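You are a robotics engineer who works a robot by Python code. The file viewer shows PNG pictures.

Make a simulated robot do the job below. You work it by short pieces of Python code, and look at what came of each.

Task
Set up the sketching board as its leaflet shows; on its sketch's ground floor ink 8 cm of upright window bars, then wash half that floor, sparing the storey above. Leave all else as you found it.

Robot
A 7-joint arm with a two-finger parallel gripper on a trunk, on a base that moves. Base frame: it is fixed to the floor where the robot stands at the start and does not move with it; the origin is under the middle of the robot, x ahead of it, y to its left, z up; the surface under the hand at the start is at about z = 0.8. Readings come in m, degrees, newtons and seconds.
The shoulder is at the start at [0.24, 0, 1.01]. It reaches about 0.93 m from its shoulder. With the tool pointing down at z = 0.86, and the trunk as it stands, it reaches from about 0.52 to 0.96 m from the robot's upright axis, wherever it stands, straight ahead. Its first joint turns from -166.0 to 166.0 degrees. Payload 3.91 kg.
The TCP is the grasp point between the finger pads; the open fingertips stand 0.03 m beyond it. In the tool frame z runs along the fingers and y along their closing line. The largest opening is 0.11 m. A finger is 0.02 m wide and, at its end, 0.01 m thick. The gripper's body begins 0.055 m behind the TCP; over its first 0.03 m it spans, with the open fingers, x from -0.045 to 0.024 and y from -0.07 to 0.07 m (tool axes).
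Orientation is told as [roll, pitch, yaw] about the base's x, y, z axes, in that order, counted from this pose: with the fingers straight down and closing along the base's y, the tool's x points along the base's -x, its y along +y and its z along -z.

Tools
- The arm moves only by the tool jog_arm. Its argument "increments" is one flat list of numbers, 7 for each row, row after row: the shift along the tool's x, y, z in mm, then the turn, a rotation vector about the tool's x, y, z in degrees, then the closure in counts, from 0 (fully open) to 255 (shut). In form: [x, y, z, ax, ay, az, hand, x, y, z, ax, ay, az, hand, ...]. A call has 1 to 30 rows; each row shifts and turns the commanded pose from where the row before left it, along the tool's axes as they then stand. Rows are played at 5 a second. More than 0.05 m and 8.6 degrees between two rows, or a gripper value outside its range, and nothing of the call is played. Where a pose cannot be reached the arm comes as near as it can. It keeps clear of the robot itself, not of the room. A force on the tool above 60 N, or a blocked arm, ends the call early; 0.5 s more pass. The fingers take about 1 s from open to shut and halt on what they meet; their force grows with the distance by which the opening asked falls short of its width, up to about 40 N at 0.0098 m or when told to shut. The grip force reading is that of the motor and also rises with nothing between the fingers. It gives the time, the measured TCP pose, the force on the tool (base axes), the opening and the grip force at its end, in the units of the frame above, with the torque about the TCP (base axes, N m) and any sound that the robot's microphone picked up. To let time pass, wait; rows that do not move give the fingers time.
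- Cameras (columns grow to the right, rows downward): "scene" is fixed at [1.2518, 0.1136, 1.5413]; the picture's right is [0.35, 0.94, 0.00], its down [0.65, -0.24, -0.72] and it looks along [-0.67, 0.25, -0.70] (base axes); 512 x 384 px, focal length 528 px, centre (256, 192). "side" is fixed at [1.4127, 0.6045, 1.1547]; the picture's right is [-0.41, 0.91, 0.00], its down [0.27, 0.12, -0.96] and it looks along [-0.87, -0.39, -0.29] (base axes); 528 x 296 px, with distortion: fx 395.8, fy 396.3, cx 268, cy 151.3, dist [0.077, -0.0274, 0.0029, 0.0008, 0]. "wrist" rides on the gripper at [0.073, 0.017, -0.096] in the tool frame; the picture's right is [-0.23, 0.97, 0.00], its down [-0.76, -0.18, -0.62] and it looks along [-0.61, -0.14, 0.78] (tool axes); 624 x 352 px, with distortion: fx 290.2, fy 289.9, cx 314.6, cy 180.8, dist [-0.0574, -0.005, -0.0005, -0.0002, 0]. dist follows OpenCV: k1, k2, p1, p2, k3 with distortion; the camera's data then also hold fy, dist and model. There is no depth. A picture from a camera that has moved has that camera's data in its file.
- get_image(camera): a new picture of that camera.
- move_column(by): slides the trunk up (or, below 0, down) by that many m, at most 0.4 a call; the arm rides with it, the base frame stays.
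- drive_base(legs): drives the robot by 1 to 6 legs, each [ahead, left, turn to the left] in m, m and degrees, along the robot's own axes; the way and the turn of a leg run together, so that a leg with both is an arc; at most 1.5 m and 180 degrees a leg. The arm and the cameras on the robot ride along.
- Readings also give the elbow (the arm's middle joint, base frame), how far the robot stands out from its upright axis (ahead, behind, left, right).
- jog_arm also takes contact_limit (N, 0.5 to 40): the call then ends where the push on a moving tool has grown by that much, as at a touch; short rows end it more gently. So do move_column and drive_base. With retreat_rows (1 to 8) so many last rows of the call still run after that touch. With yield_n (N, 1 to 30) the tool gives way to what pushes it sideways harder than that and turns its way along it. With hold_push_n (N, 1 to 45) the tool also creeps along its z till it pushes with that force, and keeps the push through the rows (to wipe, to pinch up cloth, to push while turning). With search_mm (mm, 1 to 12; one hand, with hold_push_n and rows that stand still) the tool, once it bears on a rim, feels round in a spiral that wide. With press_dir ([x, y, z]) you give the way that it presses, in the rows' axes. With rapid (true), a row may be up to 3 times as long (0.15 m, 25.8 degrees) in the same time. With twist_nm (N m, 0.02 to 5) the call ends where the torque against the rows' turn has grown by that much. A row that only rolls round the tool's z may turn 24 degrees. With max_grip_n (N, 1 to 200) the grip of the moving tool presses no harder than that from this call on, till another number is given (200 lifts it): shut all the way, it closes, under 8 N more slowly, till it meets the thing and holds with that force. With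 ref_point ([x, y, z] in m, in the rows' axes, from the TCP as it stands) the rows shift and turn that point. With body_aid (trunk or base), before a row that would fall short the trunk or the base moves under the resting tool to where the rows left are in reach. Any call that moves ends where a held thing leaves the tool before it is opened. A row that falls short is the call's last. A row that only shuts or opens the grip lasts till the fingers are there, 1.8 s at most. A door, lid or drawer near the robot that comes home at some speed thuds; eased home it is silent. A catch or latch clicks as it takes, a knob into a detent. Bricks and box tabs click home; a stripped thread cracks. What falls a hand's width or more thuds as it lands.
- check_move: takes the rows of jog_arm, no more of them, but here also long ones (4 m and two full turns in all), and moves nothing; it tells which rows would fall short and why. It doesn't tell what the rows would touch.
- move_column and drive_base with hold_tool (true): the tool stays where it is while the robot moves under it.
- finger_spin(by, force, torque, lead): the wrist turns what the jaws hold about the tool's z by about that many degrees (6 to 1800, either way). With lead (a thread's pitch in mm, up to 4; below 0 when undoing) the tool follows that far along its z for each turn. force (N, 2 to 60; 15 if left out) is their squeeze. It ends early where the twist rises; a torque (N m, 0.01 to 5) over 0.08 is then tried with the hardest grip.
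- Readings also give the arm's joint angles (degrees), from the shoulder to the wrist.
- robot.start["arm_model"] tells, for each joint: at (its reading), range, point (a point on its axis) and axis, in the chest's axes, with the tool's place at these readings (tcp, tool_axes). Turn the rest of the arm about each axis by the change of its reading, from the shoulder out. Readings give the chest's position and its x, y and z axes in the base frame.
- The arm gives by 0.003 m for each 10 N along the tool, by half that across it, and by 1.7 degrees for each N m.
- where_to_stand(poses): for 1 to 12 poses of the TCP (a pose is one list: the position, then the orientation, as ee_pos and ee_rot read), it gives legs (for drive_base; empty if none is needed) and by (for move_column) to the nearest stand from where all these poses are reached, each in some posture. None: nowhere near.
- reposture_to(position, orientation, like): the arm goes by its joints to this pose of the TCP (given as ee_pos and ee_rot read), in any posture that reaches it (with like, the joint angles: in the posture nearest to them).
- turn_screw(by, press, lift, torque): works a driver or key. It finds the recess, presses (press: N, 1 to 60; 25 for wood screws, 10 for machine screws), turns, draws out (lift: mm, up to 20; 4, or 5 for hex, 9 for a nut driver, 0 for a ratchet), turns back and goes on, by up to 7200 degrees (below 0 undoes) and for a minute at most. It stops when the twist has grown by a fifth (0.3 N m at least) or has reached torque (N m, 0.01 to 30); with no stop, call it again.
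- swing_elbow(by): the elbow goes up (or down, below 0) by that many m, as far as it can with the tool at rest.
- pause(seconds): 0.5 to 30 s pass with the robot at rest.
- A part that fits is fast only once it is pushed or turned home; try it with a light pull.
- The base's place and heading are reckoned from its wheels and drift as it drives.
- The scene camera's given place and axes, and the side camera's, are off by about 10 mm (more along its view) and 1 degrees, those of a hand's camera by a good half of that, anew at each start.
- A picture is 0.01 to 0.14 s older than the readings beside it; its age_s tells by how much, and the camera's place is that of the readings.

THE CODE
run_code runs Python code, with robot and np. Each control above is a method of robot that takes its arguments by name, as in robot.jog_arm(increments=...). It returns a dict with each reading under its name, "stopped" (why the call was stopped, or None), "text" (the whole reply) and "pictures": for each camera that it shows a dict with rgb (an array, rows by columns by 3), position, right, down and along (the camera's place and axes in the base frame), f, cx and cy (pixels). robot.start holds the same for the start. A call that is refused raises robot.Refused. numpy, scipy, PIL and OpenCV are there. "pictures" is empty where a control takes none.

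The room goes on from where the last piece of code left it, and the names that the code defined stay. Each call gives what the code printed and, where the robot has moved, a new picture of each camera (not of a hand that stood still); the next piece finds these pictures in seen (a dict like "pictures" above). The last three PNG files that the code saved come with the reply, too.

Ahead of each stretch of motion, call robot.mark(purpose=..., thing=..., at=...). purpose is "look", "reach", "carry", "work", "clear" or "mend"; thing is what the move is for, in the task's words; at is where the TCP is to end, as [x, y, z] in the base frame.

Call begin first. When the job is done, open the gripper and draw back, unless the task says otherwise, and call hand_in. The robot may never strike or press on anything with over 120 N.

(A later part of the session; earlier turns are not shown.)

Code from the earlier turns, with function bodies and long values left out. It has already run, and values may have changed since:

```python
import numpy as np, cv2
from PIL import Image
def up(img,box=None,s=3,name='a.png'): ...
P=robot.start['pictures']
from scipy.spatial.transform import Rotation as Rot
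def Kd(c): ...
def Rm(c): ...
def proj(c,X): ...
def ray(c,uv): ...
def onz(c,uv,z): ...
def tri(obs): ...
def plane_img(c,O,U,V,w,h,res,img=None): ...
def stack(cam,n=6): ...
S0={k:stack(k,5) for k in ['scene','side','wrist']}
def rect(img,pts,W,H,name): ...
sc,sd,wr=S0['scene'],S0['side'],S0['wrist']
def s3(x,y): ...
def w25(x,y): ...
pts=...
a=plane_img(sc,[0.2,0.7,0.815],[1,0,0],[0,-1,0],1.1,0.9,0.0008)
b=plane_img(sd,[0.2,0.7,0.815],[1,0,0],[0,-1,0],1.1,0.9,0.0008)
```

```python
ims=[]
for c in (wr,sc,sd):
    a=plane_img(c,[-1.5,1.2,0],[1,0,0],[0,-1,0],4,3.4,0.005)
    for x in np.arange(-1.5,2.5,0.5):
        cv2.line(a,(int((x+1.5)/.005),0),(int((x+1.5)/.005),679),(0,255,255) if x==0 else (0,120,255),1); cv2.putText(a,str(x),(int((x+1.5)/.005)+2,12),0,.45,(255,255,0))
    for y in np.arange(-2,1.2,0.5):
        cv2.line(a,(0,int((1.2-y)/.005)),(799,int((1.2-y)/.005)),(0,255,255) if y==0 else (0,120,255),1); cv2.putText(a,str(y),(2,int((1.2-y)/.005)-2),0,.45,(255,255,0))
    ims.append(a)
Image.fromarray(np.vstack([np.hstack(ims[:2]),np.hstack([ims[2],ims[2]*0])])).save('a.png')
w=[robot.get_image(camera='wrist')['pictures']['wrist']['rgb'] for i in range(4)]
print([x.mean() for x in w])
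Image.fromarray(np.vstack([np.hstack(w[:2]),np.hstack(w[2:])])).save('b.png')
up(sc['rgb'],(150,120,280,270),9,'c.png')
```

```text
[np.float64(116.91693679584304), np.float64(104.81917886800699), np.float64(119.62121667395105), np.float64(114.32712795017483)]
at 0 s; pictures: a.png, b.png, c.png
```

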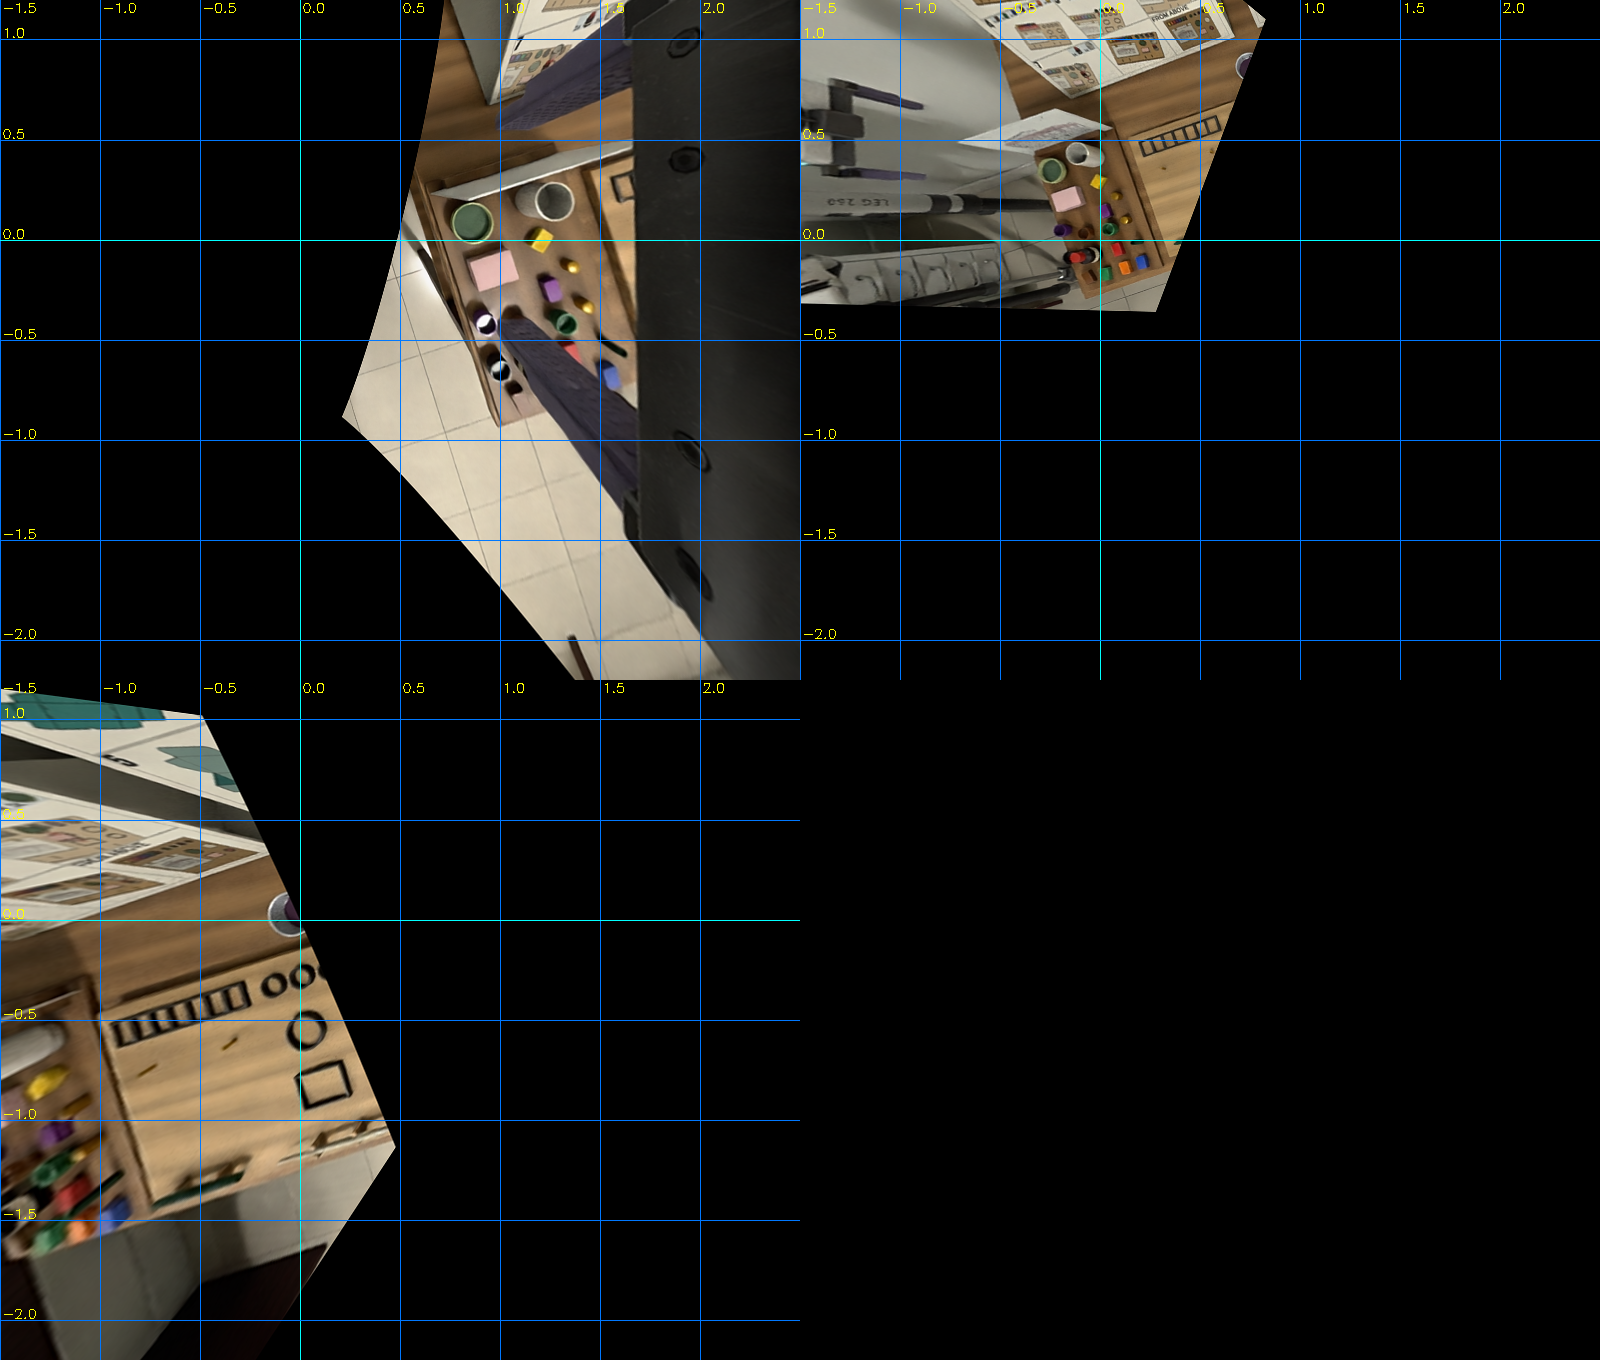

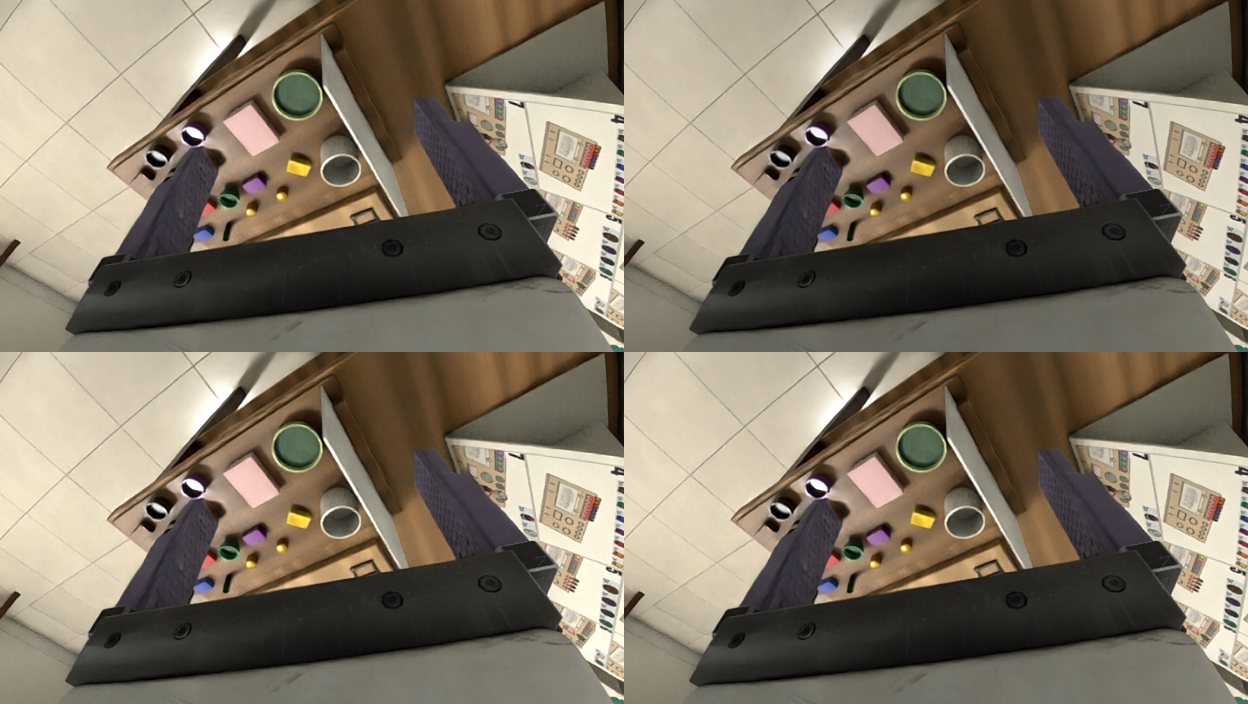

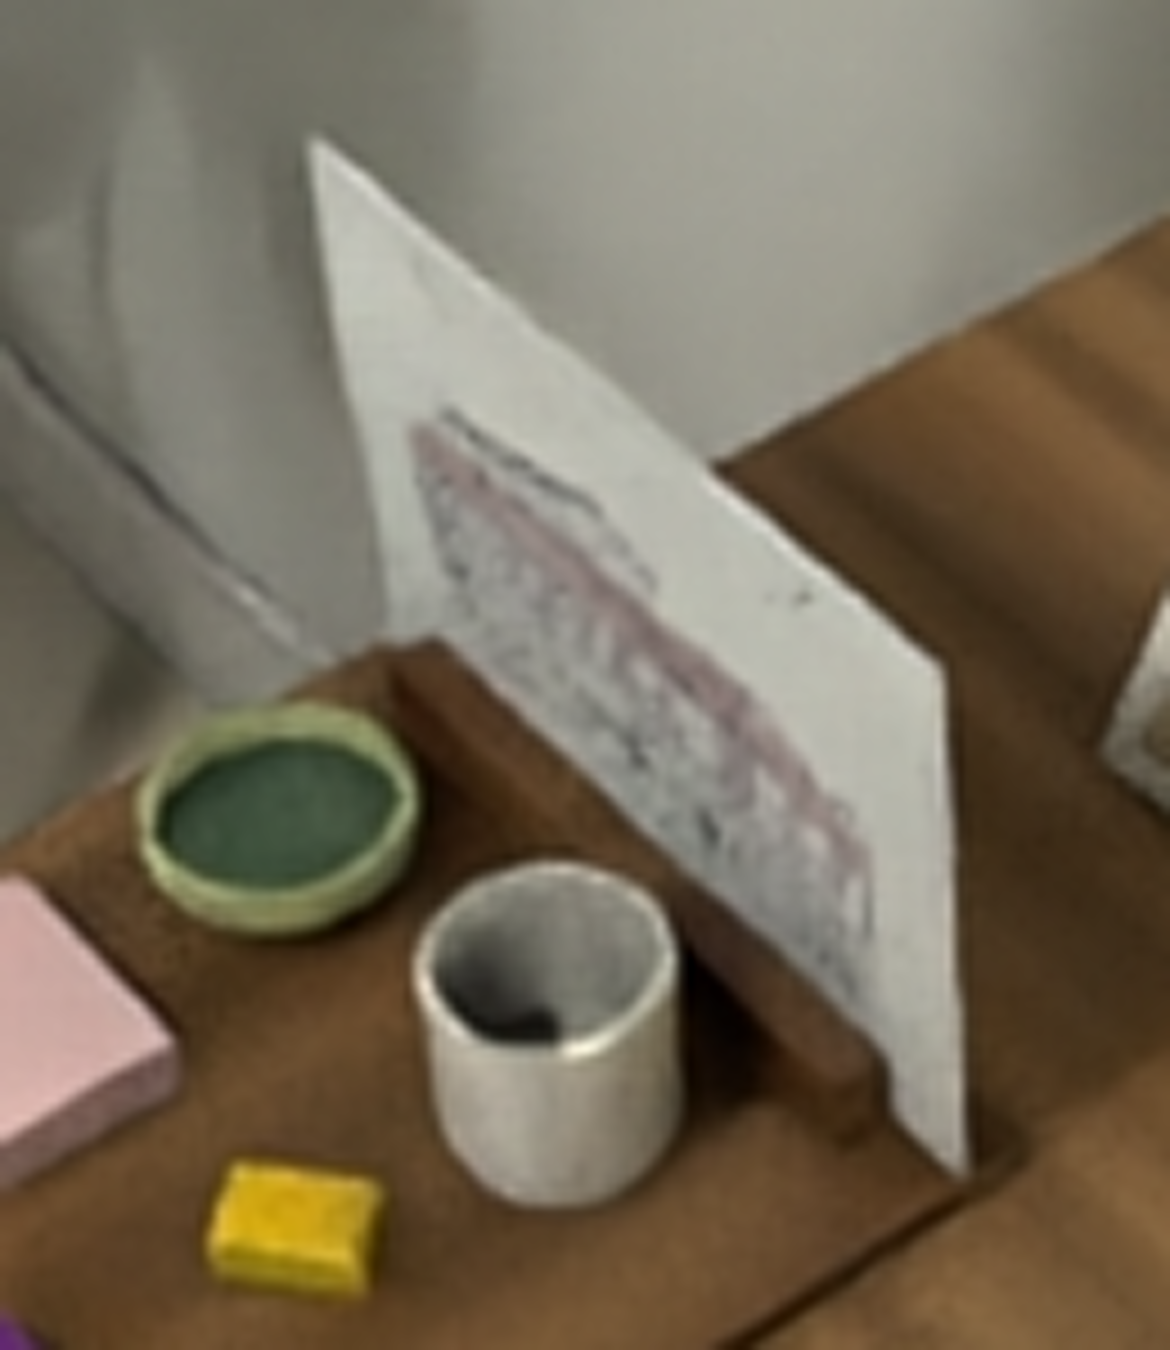

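```python
AM=robot.start['arm_model']
q0=np.array(AM['at']); JP=np.array(AM['point']); JA=np.array(AM['axis']); JA=JA/np.linalg.norm(JA,axis=1,keepdims=True)
RNG=np.array(AM['range']); R_T0=np.array(AM['tool_axes']).T
R0=np.diag([-1.,1,-1])
def rot_of(e): return Rot.from_euler('xyz',e,degrees=True).as_matrix()@R0
def eul_of(R): return Rot.from_matrix(R@R0.T).as_euler('xyz',degrees=True)
def fk(q):
    R=np.eye(3); t=np.zeros(3); pts=[]; ax=[]
    for i in range(7):
        pts.append(R@JP[i]+t); ax.append(R@JA[i])
        Ri=Rot.from_rotvec(JA[i]*np.radians(q[i]-q0[i])).as_matrix()
        t=R@(JP[i]-Ri@JP[i])+t; R=R@Ri
    return R@np.array(AM['tcp'])+t,R@R_T0,np.array(pts),np.array(ax)
p,R,pts,ax=fk(np.zeros(7)); print(np.round(p,3),np.round(R,2)); print(np.round(pts,3)); print(np.round(ax,2))
TH=np.radians(18.6); EX=np.array([np.cos(TH),np.sin(TH),0]); EY=np.array([-np.sin(TH),np.cos(TH),0]); EZ=np.array([0,0,1.])
TO=np.array([0.615,-0.07,0])
def T(x,y,z): return TO+x*EX+y*EY+z*EZ
def toT(X): X=np.asarray(X)-TO; return np.stack([X@EX,X@EY,X@EZ],-1)
for k,o in pts_.items() if 'pts_' in globals() else []: pass
def toolR(z,x):
    z=np.asarray(z,float); z=z/np.linalg.norm(z); x=np.asarray(x,float); x=x-z*(x@z); x/=np.linalg.norm(x)
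    return np.c_[x,np.cross(z,x),z]
for n,X in dict(pin1=[0.8189,0.23,0.8369],pin2=[0.9309,0.2669,0.8372],TL=[0.4932,0.2589,0.9497],TR=[0.6889,0.3257,0.9583],leafBL=[0.5792,0.3937,0.8071],leafTL=[0.532,0.5375,1.0663],blue=[0.7433,0.006,0.8176],cup=[0.6337,0.2538,0.8586],rob=[0,0,0],sc=sc['position']).items(): print(n,np.round(toT(X),3))
dn=toolR(-EZ,-EY)
poses=[]
def addp(p,R): poses.append(list(np.round(p,4))+list(np.round(eul_of(R),2)))
addp(T(0.2,0.35,0.89),toolR(-EX,EZ))
addp(T(0.46,0.18,0.89),toolR(-EX*.94-EZ*.34,EY))
for x,y in [(0.04,0.30),(0.04,0.04),(0.18,0.04),(0.3,0.03),(0.6,0.03),(0.68,0.29),(0.68,0.1),(0.26,0.29)]: addp(T(x,y,0.85),dn)
r=robot.where_to_stand(poses=poses); print(r['text'])
```

```text
[ 0.1    0.    -0.925] [[-1.  0. -0.]
 [ 0.  1. -0.]
 [ 0. -0. -1.]]
[[ 0.1    0.     0.1  ]
 [ 0.1    0.     0.   ]
 [ 0.1    0.    -0.108]
 [ 0.135 -0.    -0.36 ]
 [ 0.1    0.    -0.475]
 [ 0.1    0.    -0.72 ]
 [ 0.1    0.    -0.79 ]]
[[ 0.  0. -1.]
 [-0. -1.  0.]
 [-0.  0. -1.]
 [ 0. -1.  0.]
 [-0. -0. -1.]
 [-0. -1.  0.]
 [-0. -0. -1.]]
pin1 [0.289 0.219 0.837]
pin2 [0.407 0.219 0.837]
TL [-0.011  0.351  0.95 ]
TR [0.196 0.351 0.958]
leafBL [0.114 0.451 0.807]
leafTL [0.115 0.602 1.066]
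blue [0.146 0.031 0.818]
cup [0.121 0.301 0.859]
rob [-0.561  0.263  0.   ]
sc [ 0.662 -0.029  1.541]
code5:28: UserWarning: Gimbal lock detected. Setting third angle to zero since it is not possible to uniquely determine all angles.
  addp(T(0.2,0.35,0.89),toolR(-EX,EZ))
legs: [[0.975, -0.3, 0.0], [0.0, 0.0, 60.0]]
by: -0.1
at 0 s; pictures: scene, wrist, side
```

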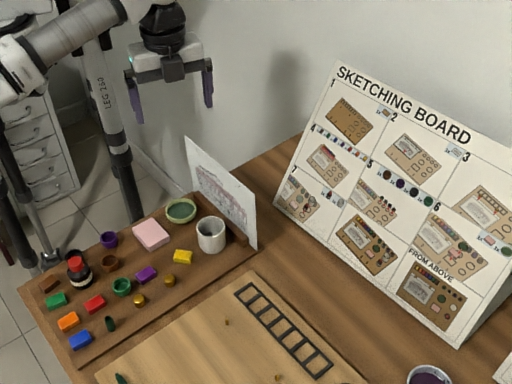

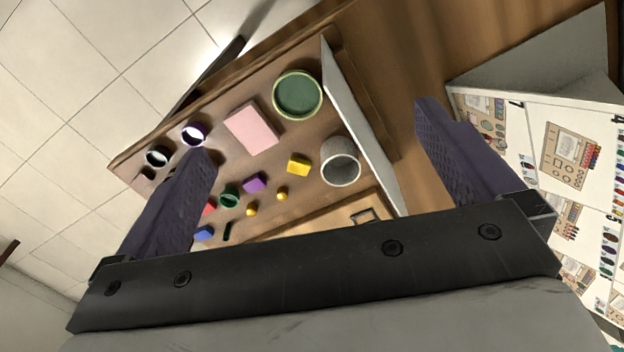

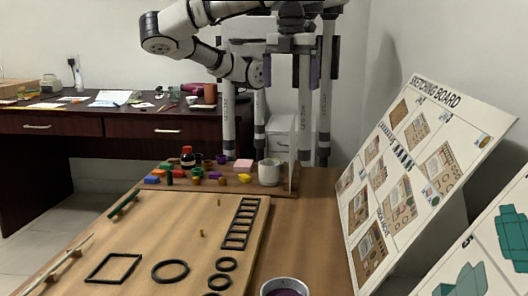

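```python
def gam(img,g=0.6): return (255*(img/255.)**g).astype(np.uint8)
def draw_up(c,box,s,lines=(),dots=(),name='a.png',g=1.0,img=None):
    im=gam((c['rgb'] if img is None else img)[box[1]:box[3],box[0]:box[2]],g)
    im=cv2.resize(im,None,fx=s,fy=s,interpolation=cv2.INTER_CUBIC)
    f=lambda X:((proj(c,X)-np.array(box[:2])+.5)*s-.5)
    for L,col in lines:
        cv2.polylines(im,[np.clip(f(L)*16,-1e6,1e6).astype(np.int32)],False,col,1,cv2.LINE_AA,4)
    for X,col in dots:
        for u in f(X): cv2.drawMarker(im,(int(round(u[0])),int(round(u[1]))),col,cv2.MARKER_CROSS,9,1)
    if name: Image.fromarray(im).save(name)
    return im
def circ(C,r,n=48): a=np.linspace(0,2*np.pi,n+1); return np.asarray(C)+r*np.c_[np.cos(a),np.sin(a),0*a]
sq=np.array([[.34,.34,0],[-.34,.34,0],[-.34,-.34,0],[.34,-.34,0],[.34,.34,0]])
draw_up(sc,(0,0,200,384),4,[(circ([0,0,0],.34),(0,255,255)),(sq,(255,255,0))],name='a.png',g=.6)
draw_up(sd,(0,0,380,260),4,[(circ([0,0,0],.34),(0,255,255)),(np.array([[0,0,0],[0,0,1.5]]),(255,255,0))],name='b.png',g=.5)
for n,uv in dict(footF=(3,237),footB=(73,192)).items(): print(n,toT(onz(sd,uv,0)))
print('scene dark bar',toT(onz(sc,(11,264),0)), onz(sc,(11,264),0))
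for uv in [(0,109),(100,112),(200,117),(240,118),(252,100),(0,87),(200,90)]:
    print(uv,[np.round(toT(onz(sd,uv,z)),2) for z in (0.72,0.76,0.8)])
```

```text
footF [-0.96324851 -1.32935584  0.        ]
footB [-1.61722253 -1.30518414  0.        ]
scene dark bar [-8.42002144e-01  3.47867852e-02 -2.22044605e-16] [-1.94118602e-01 -3.05594606e-01 -2.22044605e-16]
(0, 109) [array([-1.09, -1.3 ,  0.72]), array([-0.9 , -1.14,  0.76]), array([-0.71, -0.99,  0.8 ])]
(100, 112) [array([-1.07, -0.73,  0.72]), array([-0.88, -0.62,  0.76]), array([-0.69, -0.52,  0.8 ])]
(200, 117) [array([-1.  , -0.16,  0.72]), array([-0.82, -0.11,  0.76]), array([-0.64, -0.06,  0.8 ])]
(240, 118) [array([-0.99,  0.05,  0.72]), array([-0.81,  0.08,  0.76]), array([-0.63,  0.11,  0.8 ])]
(252, 100) [array([-1.53,  0.04,  0.72]), array([-1.3 ,  0.07,  0.76]), array([-1.07,  0.1 ,  0.8 ])]
(0, 87) [array([-1.88, -1.91,  0.72]), array([-1.62, -1.7 ,  0.76]), array([-1.36, -1.49,  0.8 ])]
(200, 90) [array([-1.93, -0.4 ,  0.72]), array([-1.66, -0.33,  0.76]), array([-1.39, -0.26,  0.8 ])]
at 0 s; pictures: a.png, b.png
```

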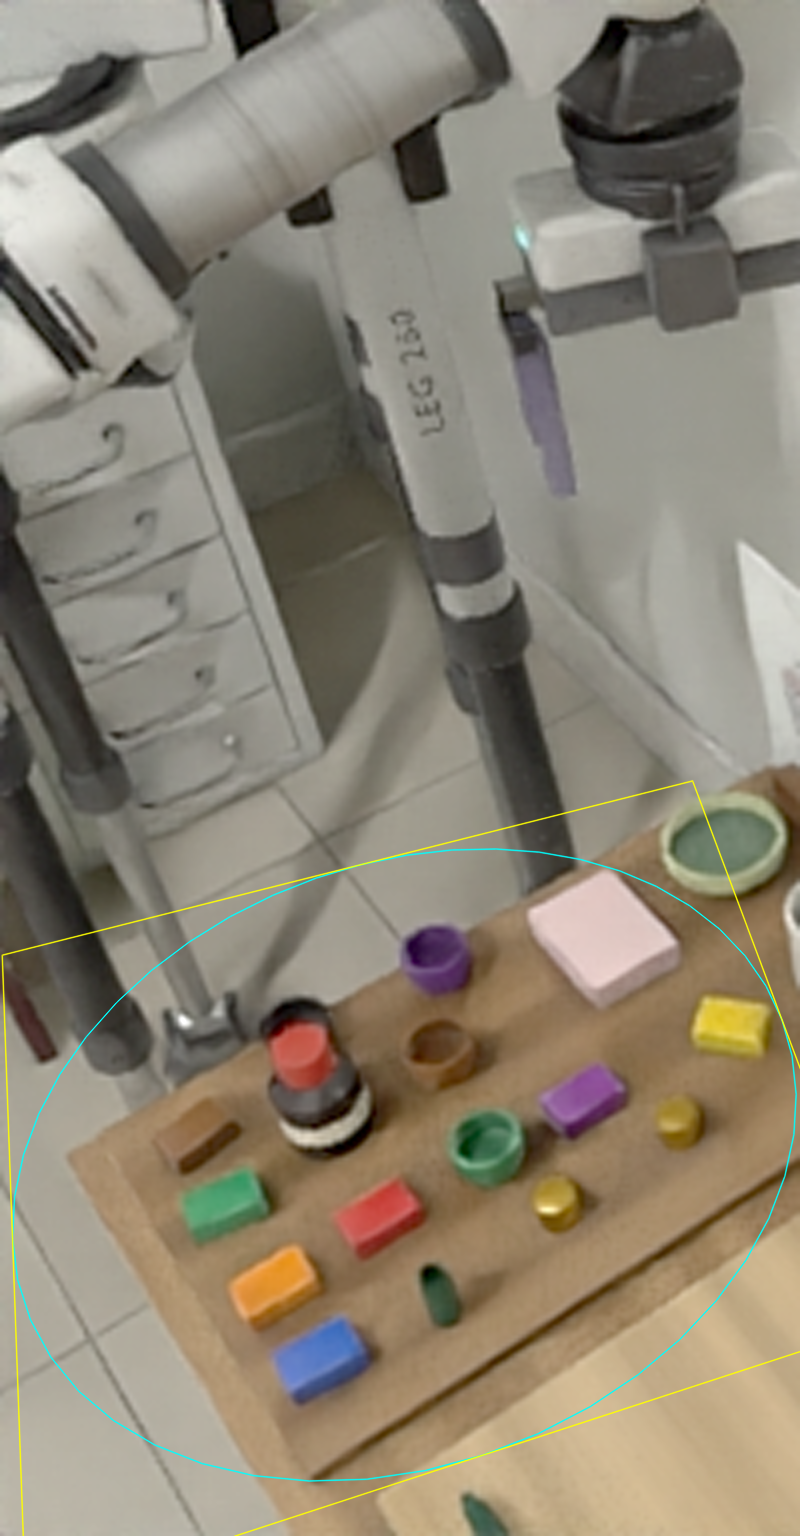

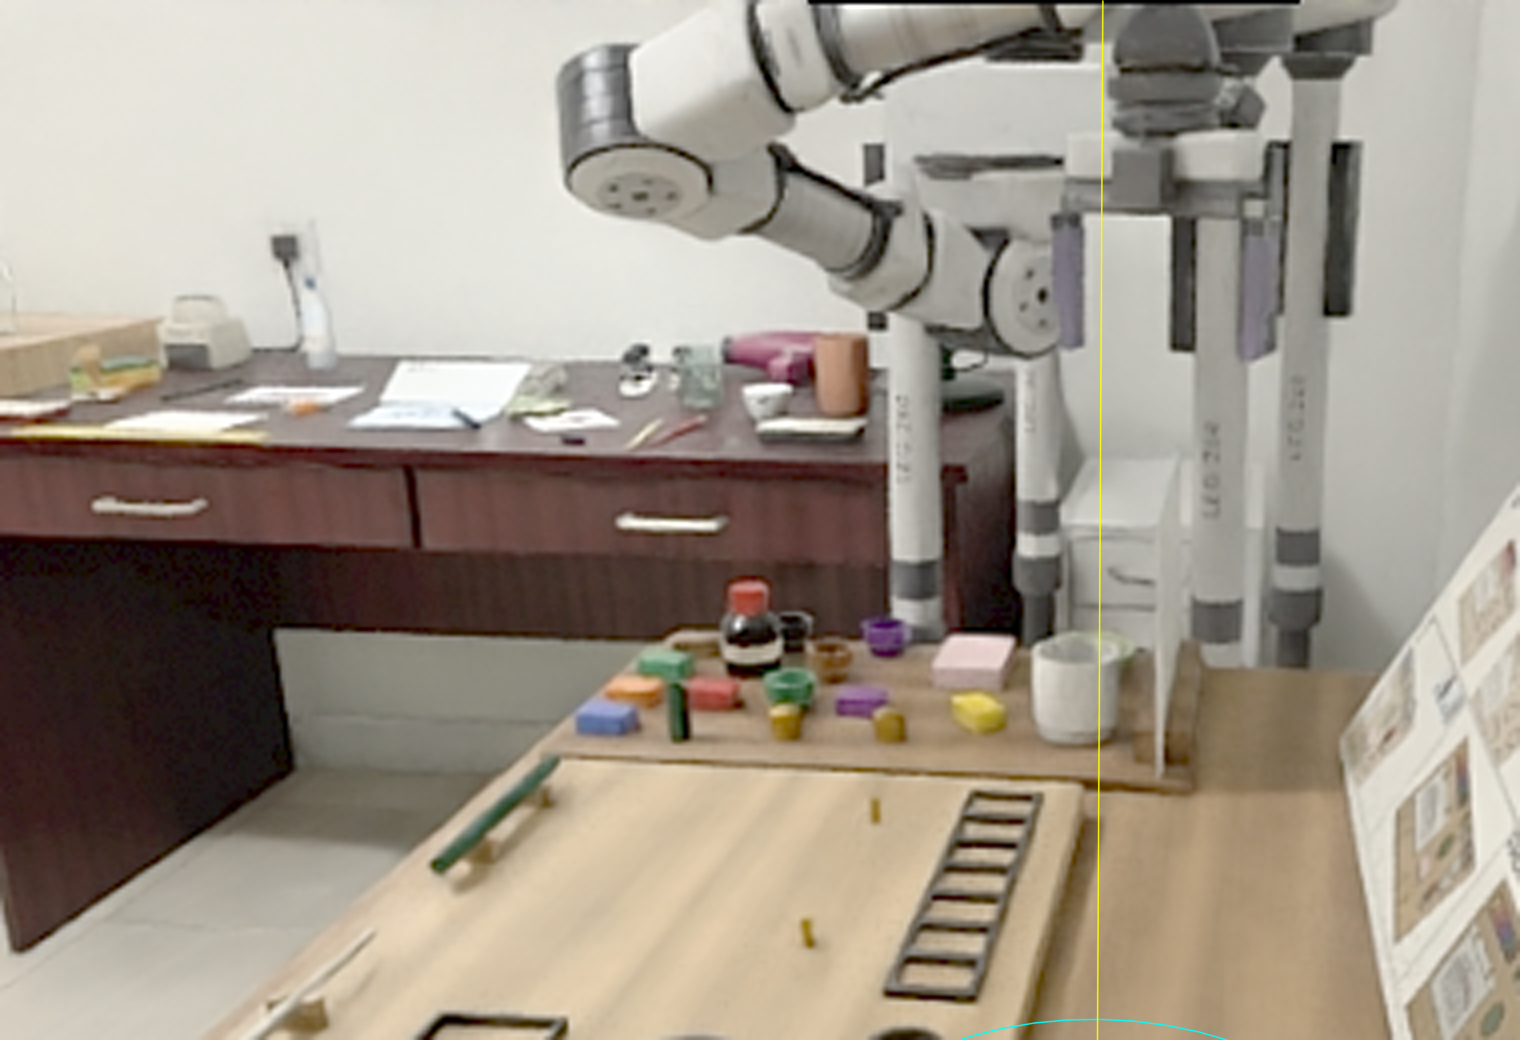

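```python
import warnings; warnings.filterwarnings('ignore')
from scipy.optimize import least_squares
def Rz(a): return Rot.from_euler('z',a,degrees=True).as_matrix()
def ik(p,R,chest,Rc,qs,w=0.02,qref=None):
    pc=Rc.T@(p-chest); Rl=Rc.T@R
    qref=qs if qref is None else qref
    def f(q):
        a,B,_,_=fk(q)
        return np.r_[(a-pc)*1000,Rot.from_matrix(B@Rl.T).as_rotvec()*300,(q-qref)*w]
    r=least_squares(f,np.clip(qs,RNG[:,0]+.1,RNG[:,1]-.1),bounds=(RNG[:,0],RNG[:,1]),max_nfev=60)
    return r.x,np.linalg.norm(r.fun[:6])
tests=[('grasp',T(0.21,0.35,0.905),toolR(-EX,EZ)),('lay',T(0.46,0.2,0.89),toolR(-EX*.94-EZ*.34,EY))]+[(str((x,y)),T(x,y,0.85),dn) for x,y in [(0.04,0.30),(0.04,0.04),(0.18,0.04),(0.3,0.03),(0.58,0.03),(0.68,0.29),(0.68,0.1),(0.26,0.29),(0.35,0.15)]]
for sx,sy,h in [(0.35,-0.50,1.12),(0.35,-0.52,1.16)]:
    Rc=Rz(108.6); chest=T(sx,sy,h)+Rc@[0.1402,0,0]
    print(sx,sy,h)
    for n,p,R in tests:
        q,e=ik(p,R,chest,Rc,q0)
        el=chest+Rc@fk(q)[2][3]
        print('  ',n,np.round(q),round(e,1),'elbow',np.round(toT(el),2))
```

```text
0.35 -0.5 1.12
   grasp [ 34.  50. -58.  63. -50.  75. -85.] 0.0 elbow [ 0.49 -0.    0.9 ]
   lay [  58.  106. -128.   76. -164.  -79. -172.] 220.1 elbow [ 0.63 -0.05  1.2 ]
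   (0.04, 0.3) [   4.   86.  -95.   66.  -92.   84. -118.] 0.0 elbow [0.34 0.1  1.09]
   (0.04, 0.04) [ 13.  87. -98. 117. -97.  84. -75.] 0.0 elbow [0.39 0.1  1.1 ]
   (0.18, 0.04) [  37.   89. -101.  133.  -98.   82.  -83.] 0.0 elbow [0.54 0.05 1.11]
   (0.3, 0.03) [  60.   93. -104.  142.  -99.   79.  -97.] 0.0 elbow [ 0.64 -0.05  1.13]
   (0.58, 0.03) [ 101.   97. -105.  129.  -94.   74. -152.] 0.0 elbow [ 0.71 -0.29  1.15]
   (0.68, 0.29) [  65.   89.  -99.   71.  -90.   81. -172.] 19.8 elbow [ 0.66 -0.08  1.11]
   (0.68, 0.1) [  94.   92. -101.  105.  -91.   79. -169.] 0.0 elbow [ 0.71 -0.25  1.12]
   (0.26, 0.29) [  35.   88.  -97.   90.  -92.   83. -126.] 0.0 elbow [0.53 0.05 1.1 ]
   (0.35, 0.15) [  60.   91. -101.  121.  -95.   80. -118.] 0.0 elbow [ 0.64 -0.05  1.12]
0.35 -0.52 1.16
   grasp [ 28.  52. -56.  50. -49.  79. -93.] 0.0 elbow [ 0.46 -0.01  0.95]
   lay [  28.   76. -130.    2. -164. -115. -172.] 212.2 elbow [0.49 0.04 1.05]
   (0.04, 0.3) [   1.   83.  -96.   57.  -93.   81. -123.] 0.0 elbow [0.32 0.08 1.11]
   (0.04, 0.04) [  13.   84. -102.  113. -100.   81.  -79.] 0.0 elbow [0.39 0.08 1.12]
   (0.18, 0.04) [  36.   87. -107.  128. -103.   79.  -86.] 0.0 elbow [0.53 0.03 1.13]
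   (0.3, 0.03) [  57.   92. -111.  137. -104.   75.  -99.] 0.0 elbow [ 0.64 -0.06  1.16]
   (0.58, 0.03) [  95.   97. -111.  124.  -96.   68. -151.] 0.0 elbow [ 0.71 -0.28  1.19]
   (0.68, 0.29) [  61.   87. -103.   66.  -90.   76. -172.] 27.5 elbow [ 0.65 -0.08  1.13]
   (0.68, 0.1) [  90.   91. -106.  101.  -92.   74. -169.] 0.0 elbow [ 0.71 -0.25  1.15]
   (0.26, 0.29) [  33.   85. -100.   83.  -94.   80. -129.] 0.0 elbow [0.51 0.04 1.12]
   (0.35, 0.15) [  57.   90. -106.  116.  -97.   76. -120.] 0.0 elbow [ 0.63 -0.05  1.15]
at 0 s; pictures: none, as the robot has not moved
```

```python
def leg(a,b):
    th=np.radians(b[2]-a[2]); d=Rz(-a[2])[:2,:2]@(np.array(b[:2])-a[:2])
    V=np.eye(2) if abs(th)<1e-6 else np.array([[np.sin(th),-(1-np.cos(th))],[1-np.cos(th),np.sin(th)]])/th
    u=np.linalg.solve(V,d); return [float(u[0]),float(u[1]),float(b[2]-a[2])]
def along(a,l,n=12):
    out=[]
    for s in np.linspace(0,1,n):
        th=np.radians(l[2]*s); V=np.eye(2) if abs(th)<1e-6 else np.array([[np.sin(th),-(1-np.cos(th))],[1-np.cos(th),np.sin(th)]])/th
        p=np.array(a[:2])+Rz(a[2])[:2,:2]@V@(np.array(l[:2])*s); out.append([p[0],p[1],a[2]+l[2]*s])
    return np.array(out)
WP=[(-0.563,0.265,-18.5),(-0.47,-0.15,5),(0.0,-0.56,80),(0.35,-0.51,90)]
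LG=[leg(WP[i],WP[i+1]) for i in range(3)]; print(LG)
for i in range(3):
    A=along(WP[i],LG[i]); print(np.round(A[::2],2).tolist(), 'table',np.round(np.hypot(np.minimum(A[:,0],0),np.minimum(A[:,1],0)).min(),3))
robot.mark(purpose='reach',thing='sketching board',at=list(T(0.10,-0.01,1.16)))
r=robot.move_column(by=0.12); print(r['text'])
r=robot.drive_base(legs=[LG[0]]); print(r['text'])
```

```text
[[0.14212751856269204, -0.4040183986039687, 23.5], [0.07475211982634063, -0.6663783227862449, 75.0], [0.08041627349948705, -0.34474775799711826, 10.0]]
[[-0.56, 0.26, -18.5], [-0.56, 0.19, -14.23], [-0.55, 0.11, -9.95], [-0.53, 0.03, -5.68], [-0.51, -0.04, -1.41], [-0.49, -0.11, 2.86]] table 0.493
[[-0.47, -0.15, 5.0], [-0.43, -0.27, 18.64], [-0.37, -0.37, 32.27], [-0.28, -0.45, 45.91], [-0.18, -0.52, 59.55], [-0.06, -0.55, 73.18]] table 0.493
[[0.0, -0.56, 80.0], [0.06, -0.56, 81.82], [0.13, -0.55, 83.64], [0.19, -0.54, 85.45], [0.26, -0.53, 87.27], [0.32, -0.52, 89.09]] table 0.51
t: 2.0
ee_pos: [0.4993, 0.2463, 1.1583]
ee_rot: [0.0, 0.0, 0.0]
contact_force: [0.1, 0.3, 0.3]
moment: [0.0, 0.04, 0.03]
finger_gap: 0.1102
grip_force: 0.1
joint angles: [21.0, 108.1, -61.4, 118.7, -59.5, 104.4, -73.6]
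elbow: [0.5685, -0.0928, 1.2567]
trunk travel left (down, up): [-0.645, 0.037]
robot x, y, heading: [-0.0023, 0.0011, 0.1]
stands out: [0.638, 0.34, 0.34, 0.34]
chest position: [0.1398, -0.0001, 1.1282]
chest axes: [[1.0, 0.0, -0.0003], [0.0, 1.0, 0.0], [0.0003, 0.0, 1.0]]
t: 5.6
ee_pos: [0.5023, 0.2297, 1.1582]
ee_rot: [0.0, -0.1, 2.0]
contact_force: [0.6, 0.0, 0.2]
moment: [0.03, -0.02, 0.02]
finger_gap: 0.1102
grip_force: 0.1
joint angles: [21.0, 108.2, -61.3, 118.7, -59.4, 104.5, -73.6]
elbow: [0.5822, -0.1093, 1.2549]
trunk travel left (down, up): [-0.643, 0.039]
robot x, y, heading: [0.0142, -0.036, 2.0]
stands out: [0.638, 0.34, 0.34, 0.34]
chest position: [0.153, -0.0314, 1.1291]
chest axes: [[0.9993, 0.0371, 0.0], [-0.0371, 0.9993, 0.0], [0.0, 0.0, 1.0]]
stops so far: 1
stopped in leg 1: the robot was blocked (the scanner: something stands in the base's way); the commanded pose is now the measured one
at 6 s; pictures: scene, wrist, side
```

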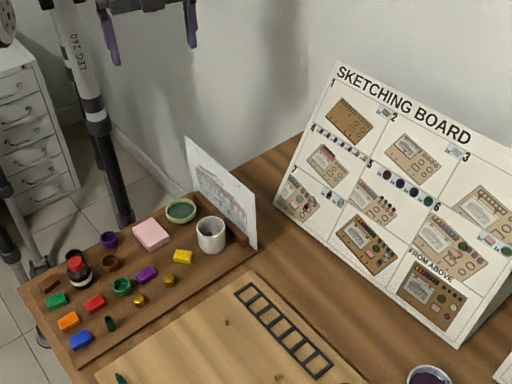

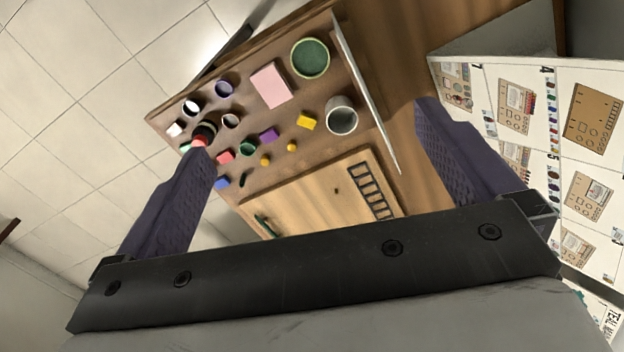

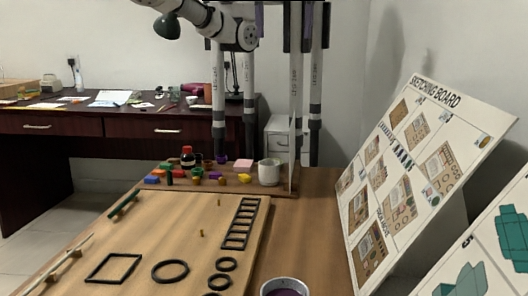

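```python
S1=dict(seen)
c=S1['scene']
draw_up(c,(0,0,200,384),4,[(circ([0.014,-0.036,0],.34),(0,255,255)),(np.array([T(-0.85,-1,0),T(-0.85,0.3,0)]),(255,255,0)),(np.array([T(-0.95,-1,0),T(-0.95,0.3,0)]),(255,0,0))],name='a.png',g=.6)
draw_up(S1['side'],(0,0,380,260),4,[(np.array([T(-0.85,-1.3,0),T(-0.85,-1.3,.75),T(-0.85,0.05,.75),T(-0.85,0.05,0)]),(255,255,0))],name='b.png',g=.5)
up(S1['wrist']['rgb'],None,2.5,'c.png')
print(toT(onz(sc,(17,289),0.8)),toT(onz(wr,(107,166),0.8)),toT(onz(S1['wrist'],(144,118),0.8)))
```

```text
[-0.00231476 -0.0104127   0.8       ] [-0.02968631 -0.00641788  0.8       ] [-0.03157291 -0.01121767  0.8       ]
at 6 s; pictures: a.png, b.png, c.png
```

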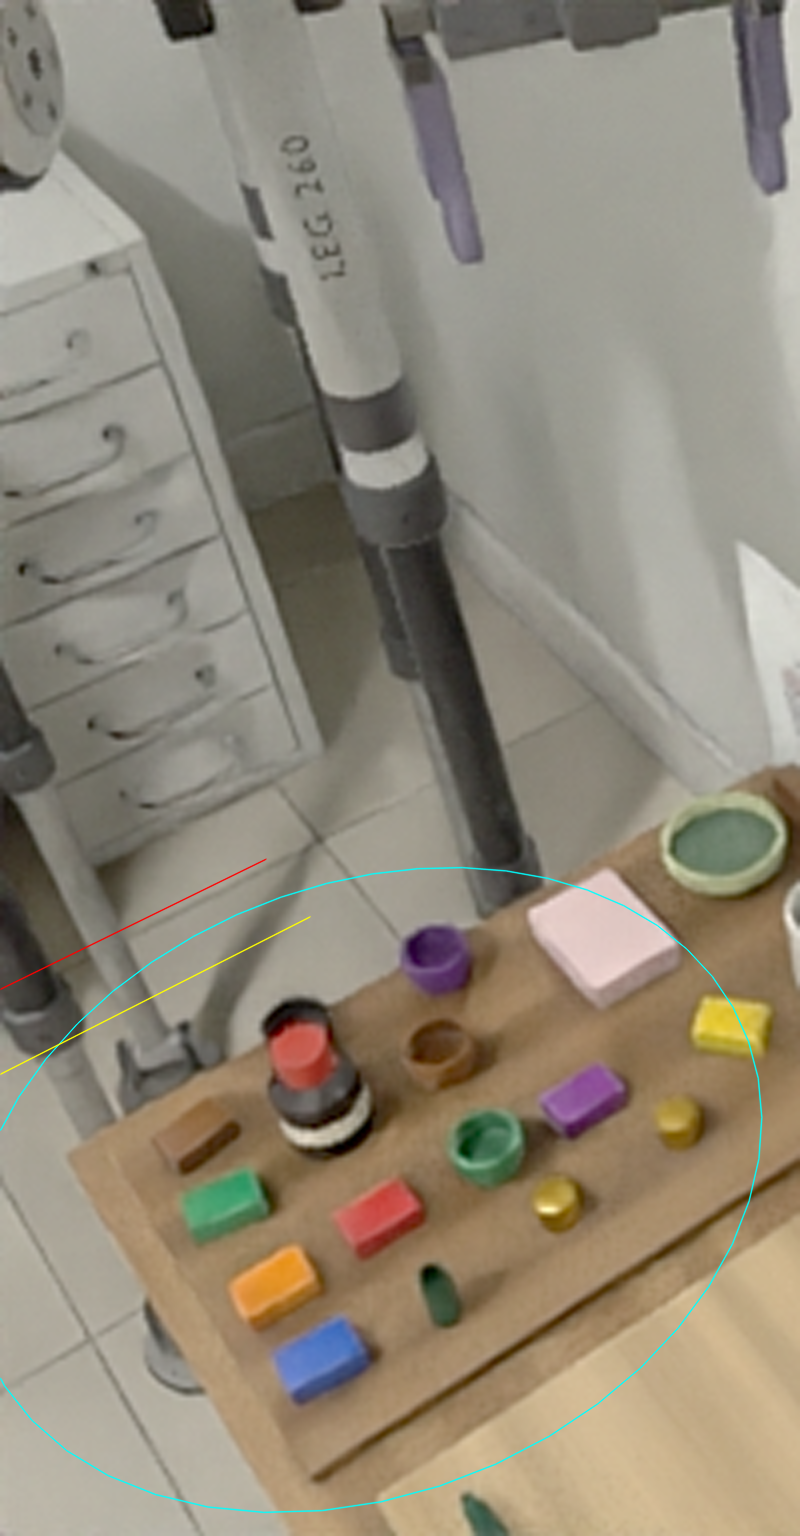

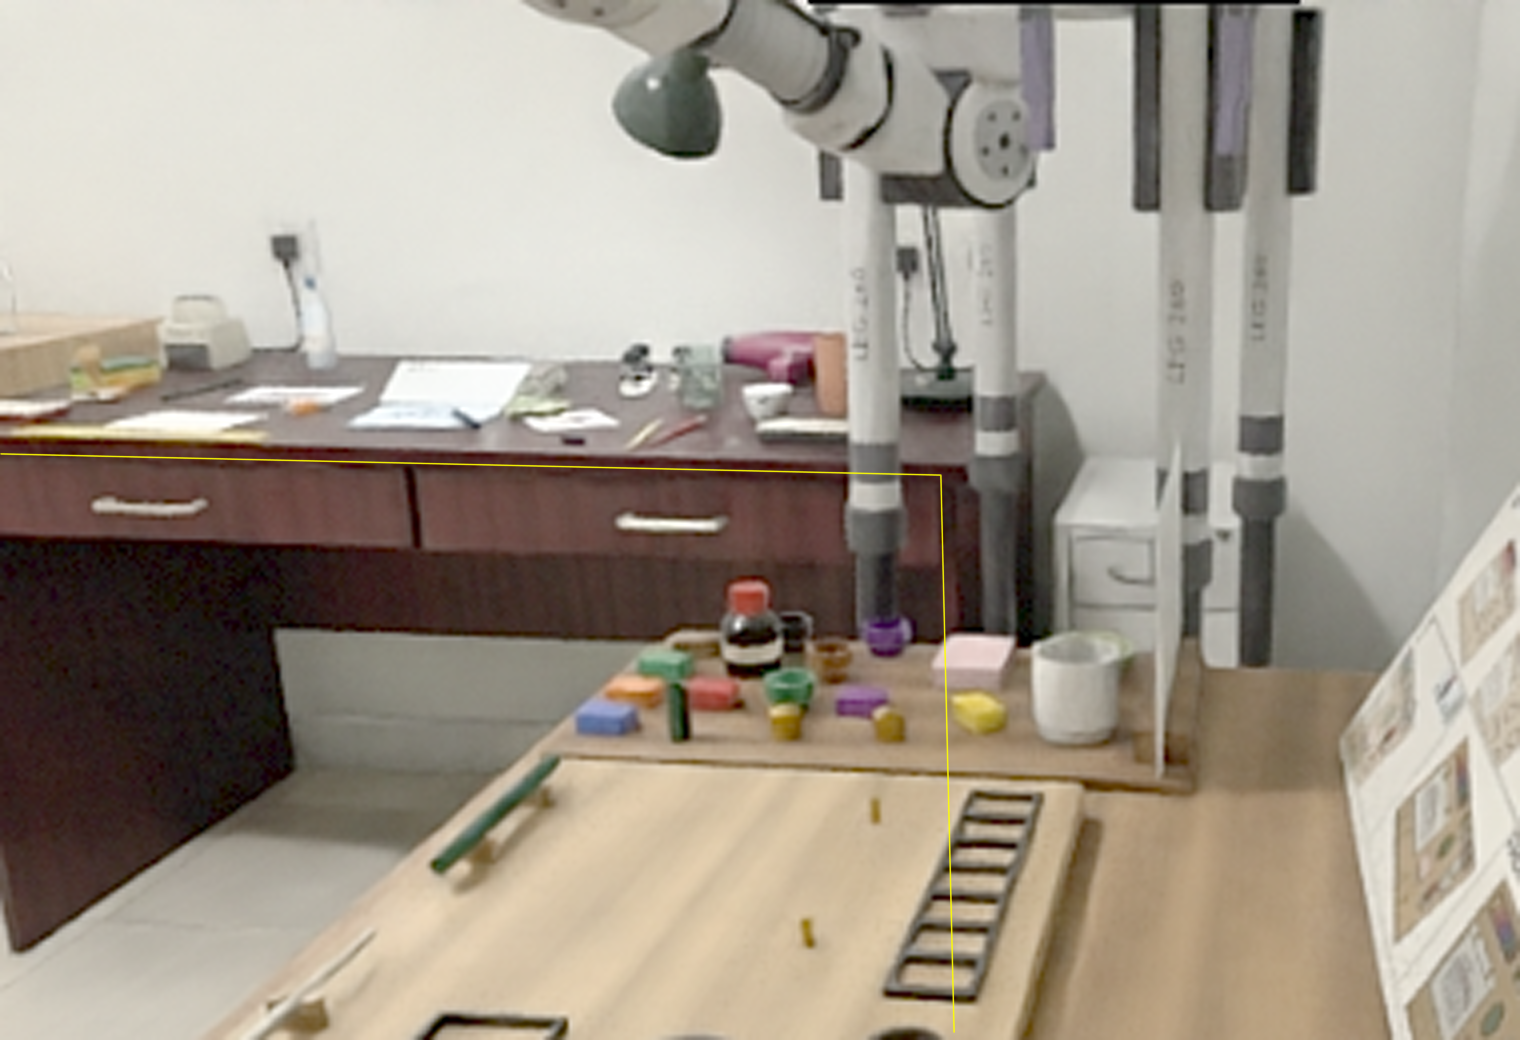

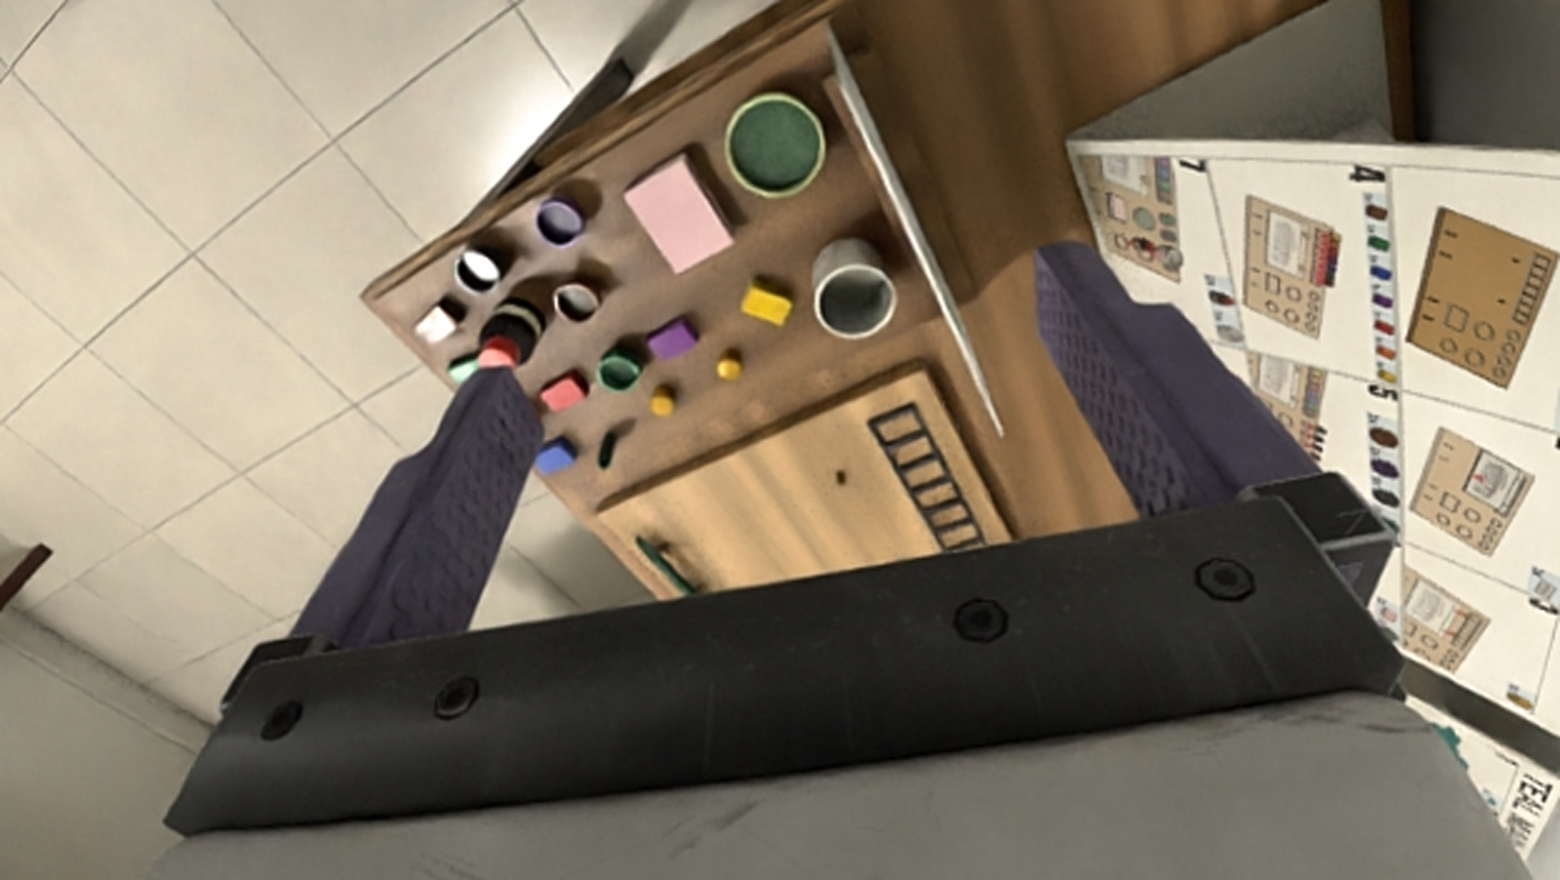

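```python
x,y,h=r['robot x, y, heading']; p=toT([x,y,0])
WP=[(p[0],p[1],h-18.6),(-0.435,0.13,-8),(-0.425,-0.14,15),(0.0,-0.53,80),(0.35,-0.51,90)]
LG=[leg(WP[i],WP[i+1]) for i in range(4)]; print(np.round(LG,3))
for i in range(4):
    A=along(WP[i],LG[i]); print(np.round(A[::2],2).tolist(), 'table',np.round(np.hypot(np.minimum(A[:,0]+.02,0),np.minimum(A[:,1]+.01,0)).min(),3),'desk',np.round(np.hypot(A[:,0]+.86,np.maximum(A[:,1]-.07,0)).min(),3))
robot.mark(purpose='reach',thing='sketching board',at=list(T(0.10,-0.01,1.16)))
r=robot.drive_base(legs=LG); print(r['text'])
x,y,h=r['robot x, y, heading']; print(toT([x,y,0]),h-18.6)
```

```text
[[ 1.41e-01 -6.50e-02  8.60e+00]
 [-7.00e-03 -2.72e-01  2.30e+01]
 [-0.00e+00 -6.09e-01  6.50e+01]
 [ 5.00e-02 -3.47e-01  1.00e+01]]
[[-0.56, 0.22, -16.6], [-0.54, 0.21, -15.04], [-0.52, 0.19, -13.47], [-0.49, 0.17, -11.91], [-0.47, 0.15, -10.35], [-0.45, 0.14, -8.78]] table 0.415 desk 0.338
[[-0.44, 0.13, -8.0], [-0.44, 0.08, -3.82], [-0.44, 0.03, 0.36], [-0.44, -0.02, 4.55], [-0.44, -0.07, 8.73], [-0.43, -0.12, 12.91]] table 0.415 desk 0.416
[[-0.42, -0.14, 15.0], [-0.39, -0.24, 26.82], [-0.33, -0.34, 38.64], [-0.25, -0.42, 50.45], [-0.16, -0.48, 62.27], [-0.05, -0.52, 74.09]] table 0.425 desk 0.435
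[[0.0, -0.53, 80.0], [0.06, -0.53, 81.82], [0.13, -0.53, 83.64], [0.19, -0.53, 85.45], [0.25, -0.52, 87.27], [0.32, -0.51, 89.09]] table 0.5 desk 0.86
t: 17.0
ee_pos: [0.7048, -0.0493, 1.1589]
ee_rot: [0.0, 0.0, 108.5]
contact_force: [0.0, -0.2, 0.1]
moment: [-0.01, -0.02, 0.02]
finger_gap: 0.1102
grip_force: 0.2
joint angles: [21.0, 108.2, -61.3, 118.7, -59.4, 104.5, -73.6]
elbow: [1.0022, 0.1251, 1.255]
trunk travel left (down, up): [-0.643, 0.039]
robot x, y, heading: [1.1003, -0.4404, 108.5]
stands out: [0.638, 0.34, 0.34, 0.34]
chest position: [1.0541, -0.3095, 1.1285]
chest axes: [[-0.3174, 0.9483, 0.0001], [-0.9483, -0.3174, -0.0004], [-0.0004, -0.0003, 1.0]]
stops so far: 1
cut short: leg 3
[ 0.34180948 -0.50584437  0.        ] 89.9
at 17 s; pictures: scene, wrist, side
```

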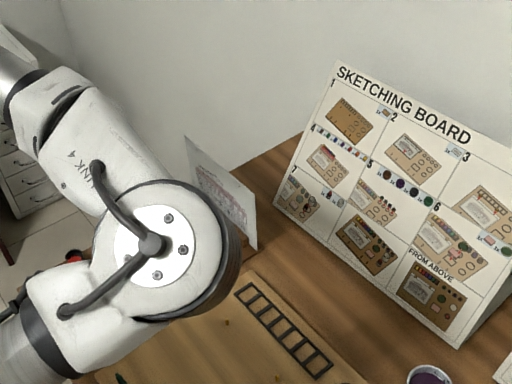

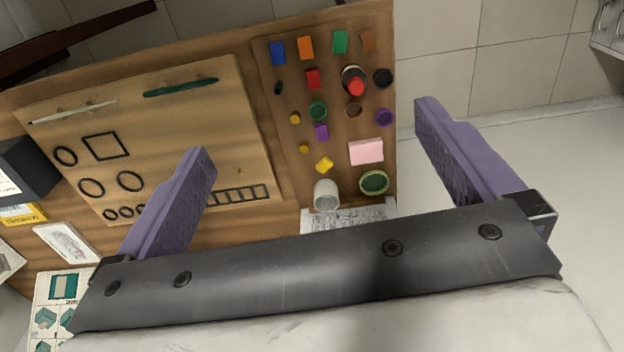

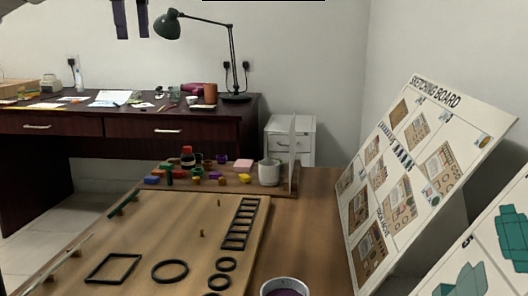

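```python
VIEWS=[]
def snap(tag,n=4):
    c=stack('wrist',n); rr=robot.get_image(camera='wrist')
    c['tag']=tag
    for k in ('ee_pos','ee_rot','joint angles','finger_gap'): c[k]=rr.get(k)
    VIEWS.append(c); return c
rr=robot.get_image(camera='wrist'); print(rr.keys()); print(rr['text'])
c=snap('stand')
def ortho(c,x0,x1,y0,y1,z,res,name=None,grid=0.05,g=0.8):
    im=gam(plane_img(c,T(x0,y1,z),EX,-EY,x1-x0,y1-y0,res),g)
    if grid:
        for x in np.arange(np.ceil(x0/grid-1e-6)*grid,x1,grid):
            u=int(round((x-x0)/res)); cv2.line(im,(u,0),(u,8),(0,255,255),1); cv2.putText(im,'%.0f'%(x*1000),(u+2,18),0,.4,(0,255,255))
            for y in np.arange(np.ceil(y0/grid-1e-6)*grid,y1,grid):
                v=int(round((y1-y)/res)); cv2.drawMarker(im,(u,v),(0,255,255),cv2.MARKER_CROSS,5,1)
        for y in np.arange(np.ceil(y0/grid-1e-6)*grid,y1,grid):
            v=int(round((y1-y)/res)); cv2.putText(im,'%.0f'%(y*1000),(2,v-2),0,.4,(0,255,255))
    if name: Image.fromarray(im).save(name)
    return im
ortho(c,-0.08,1.0,-0.06,0.55,0.815,0.0007,'a.png')
up(gam(c['rgb'][::-1,::-1],.8),(200,60,624,352),3.7,'b.png')
```

```text
dict_keys(['stopped', 'text', 'taken', 'pictures'])
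taken
at 17 s; pictures: a.png, b.png
```

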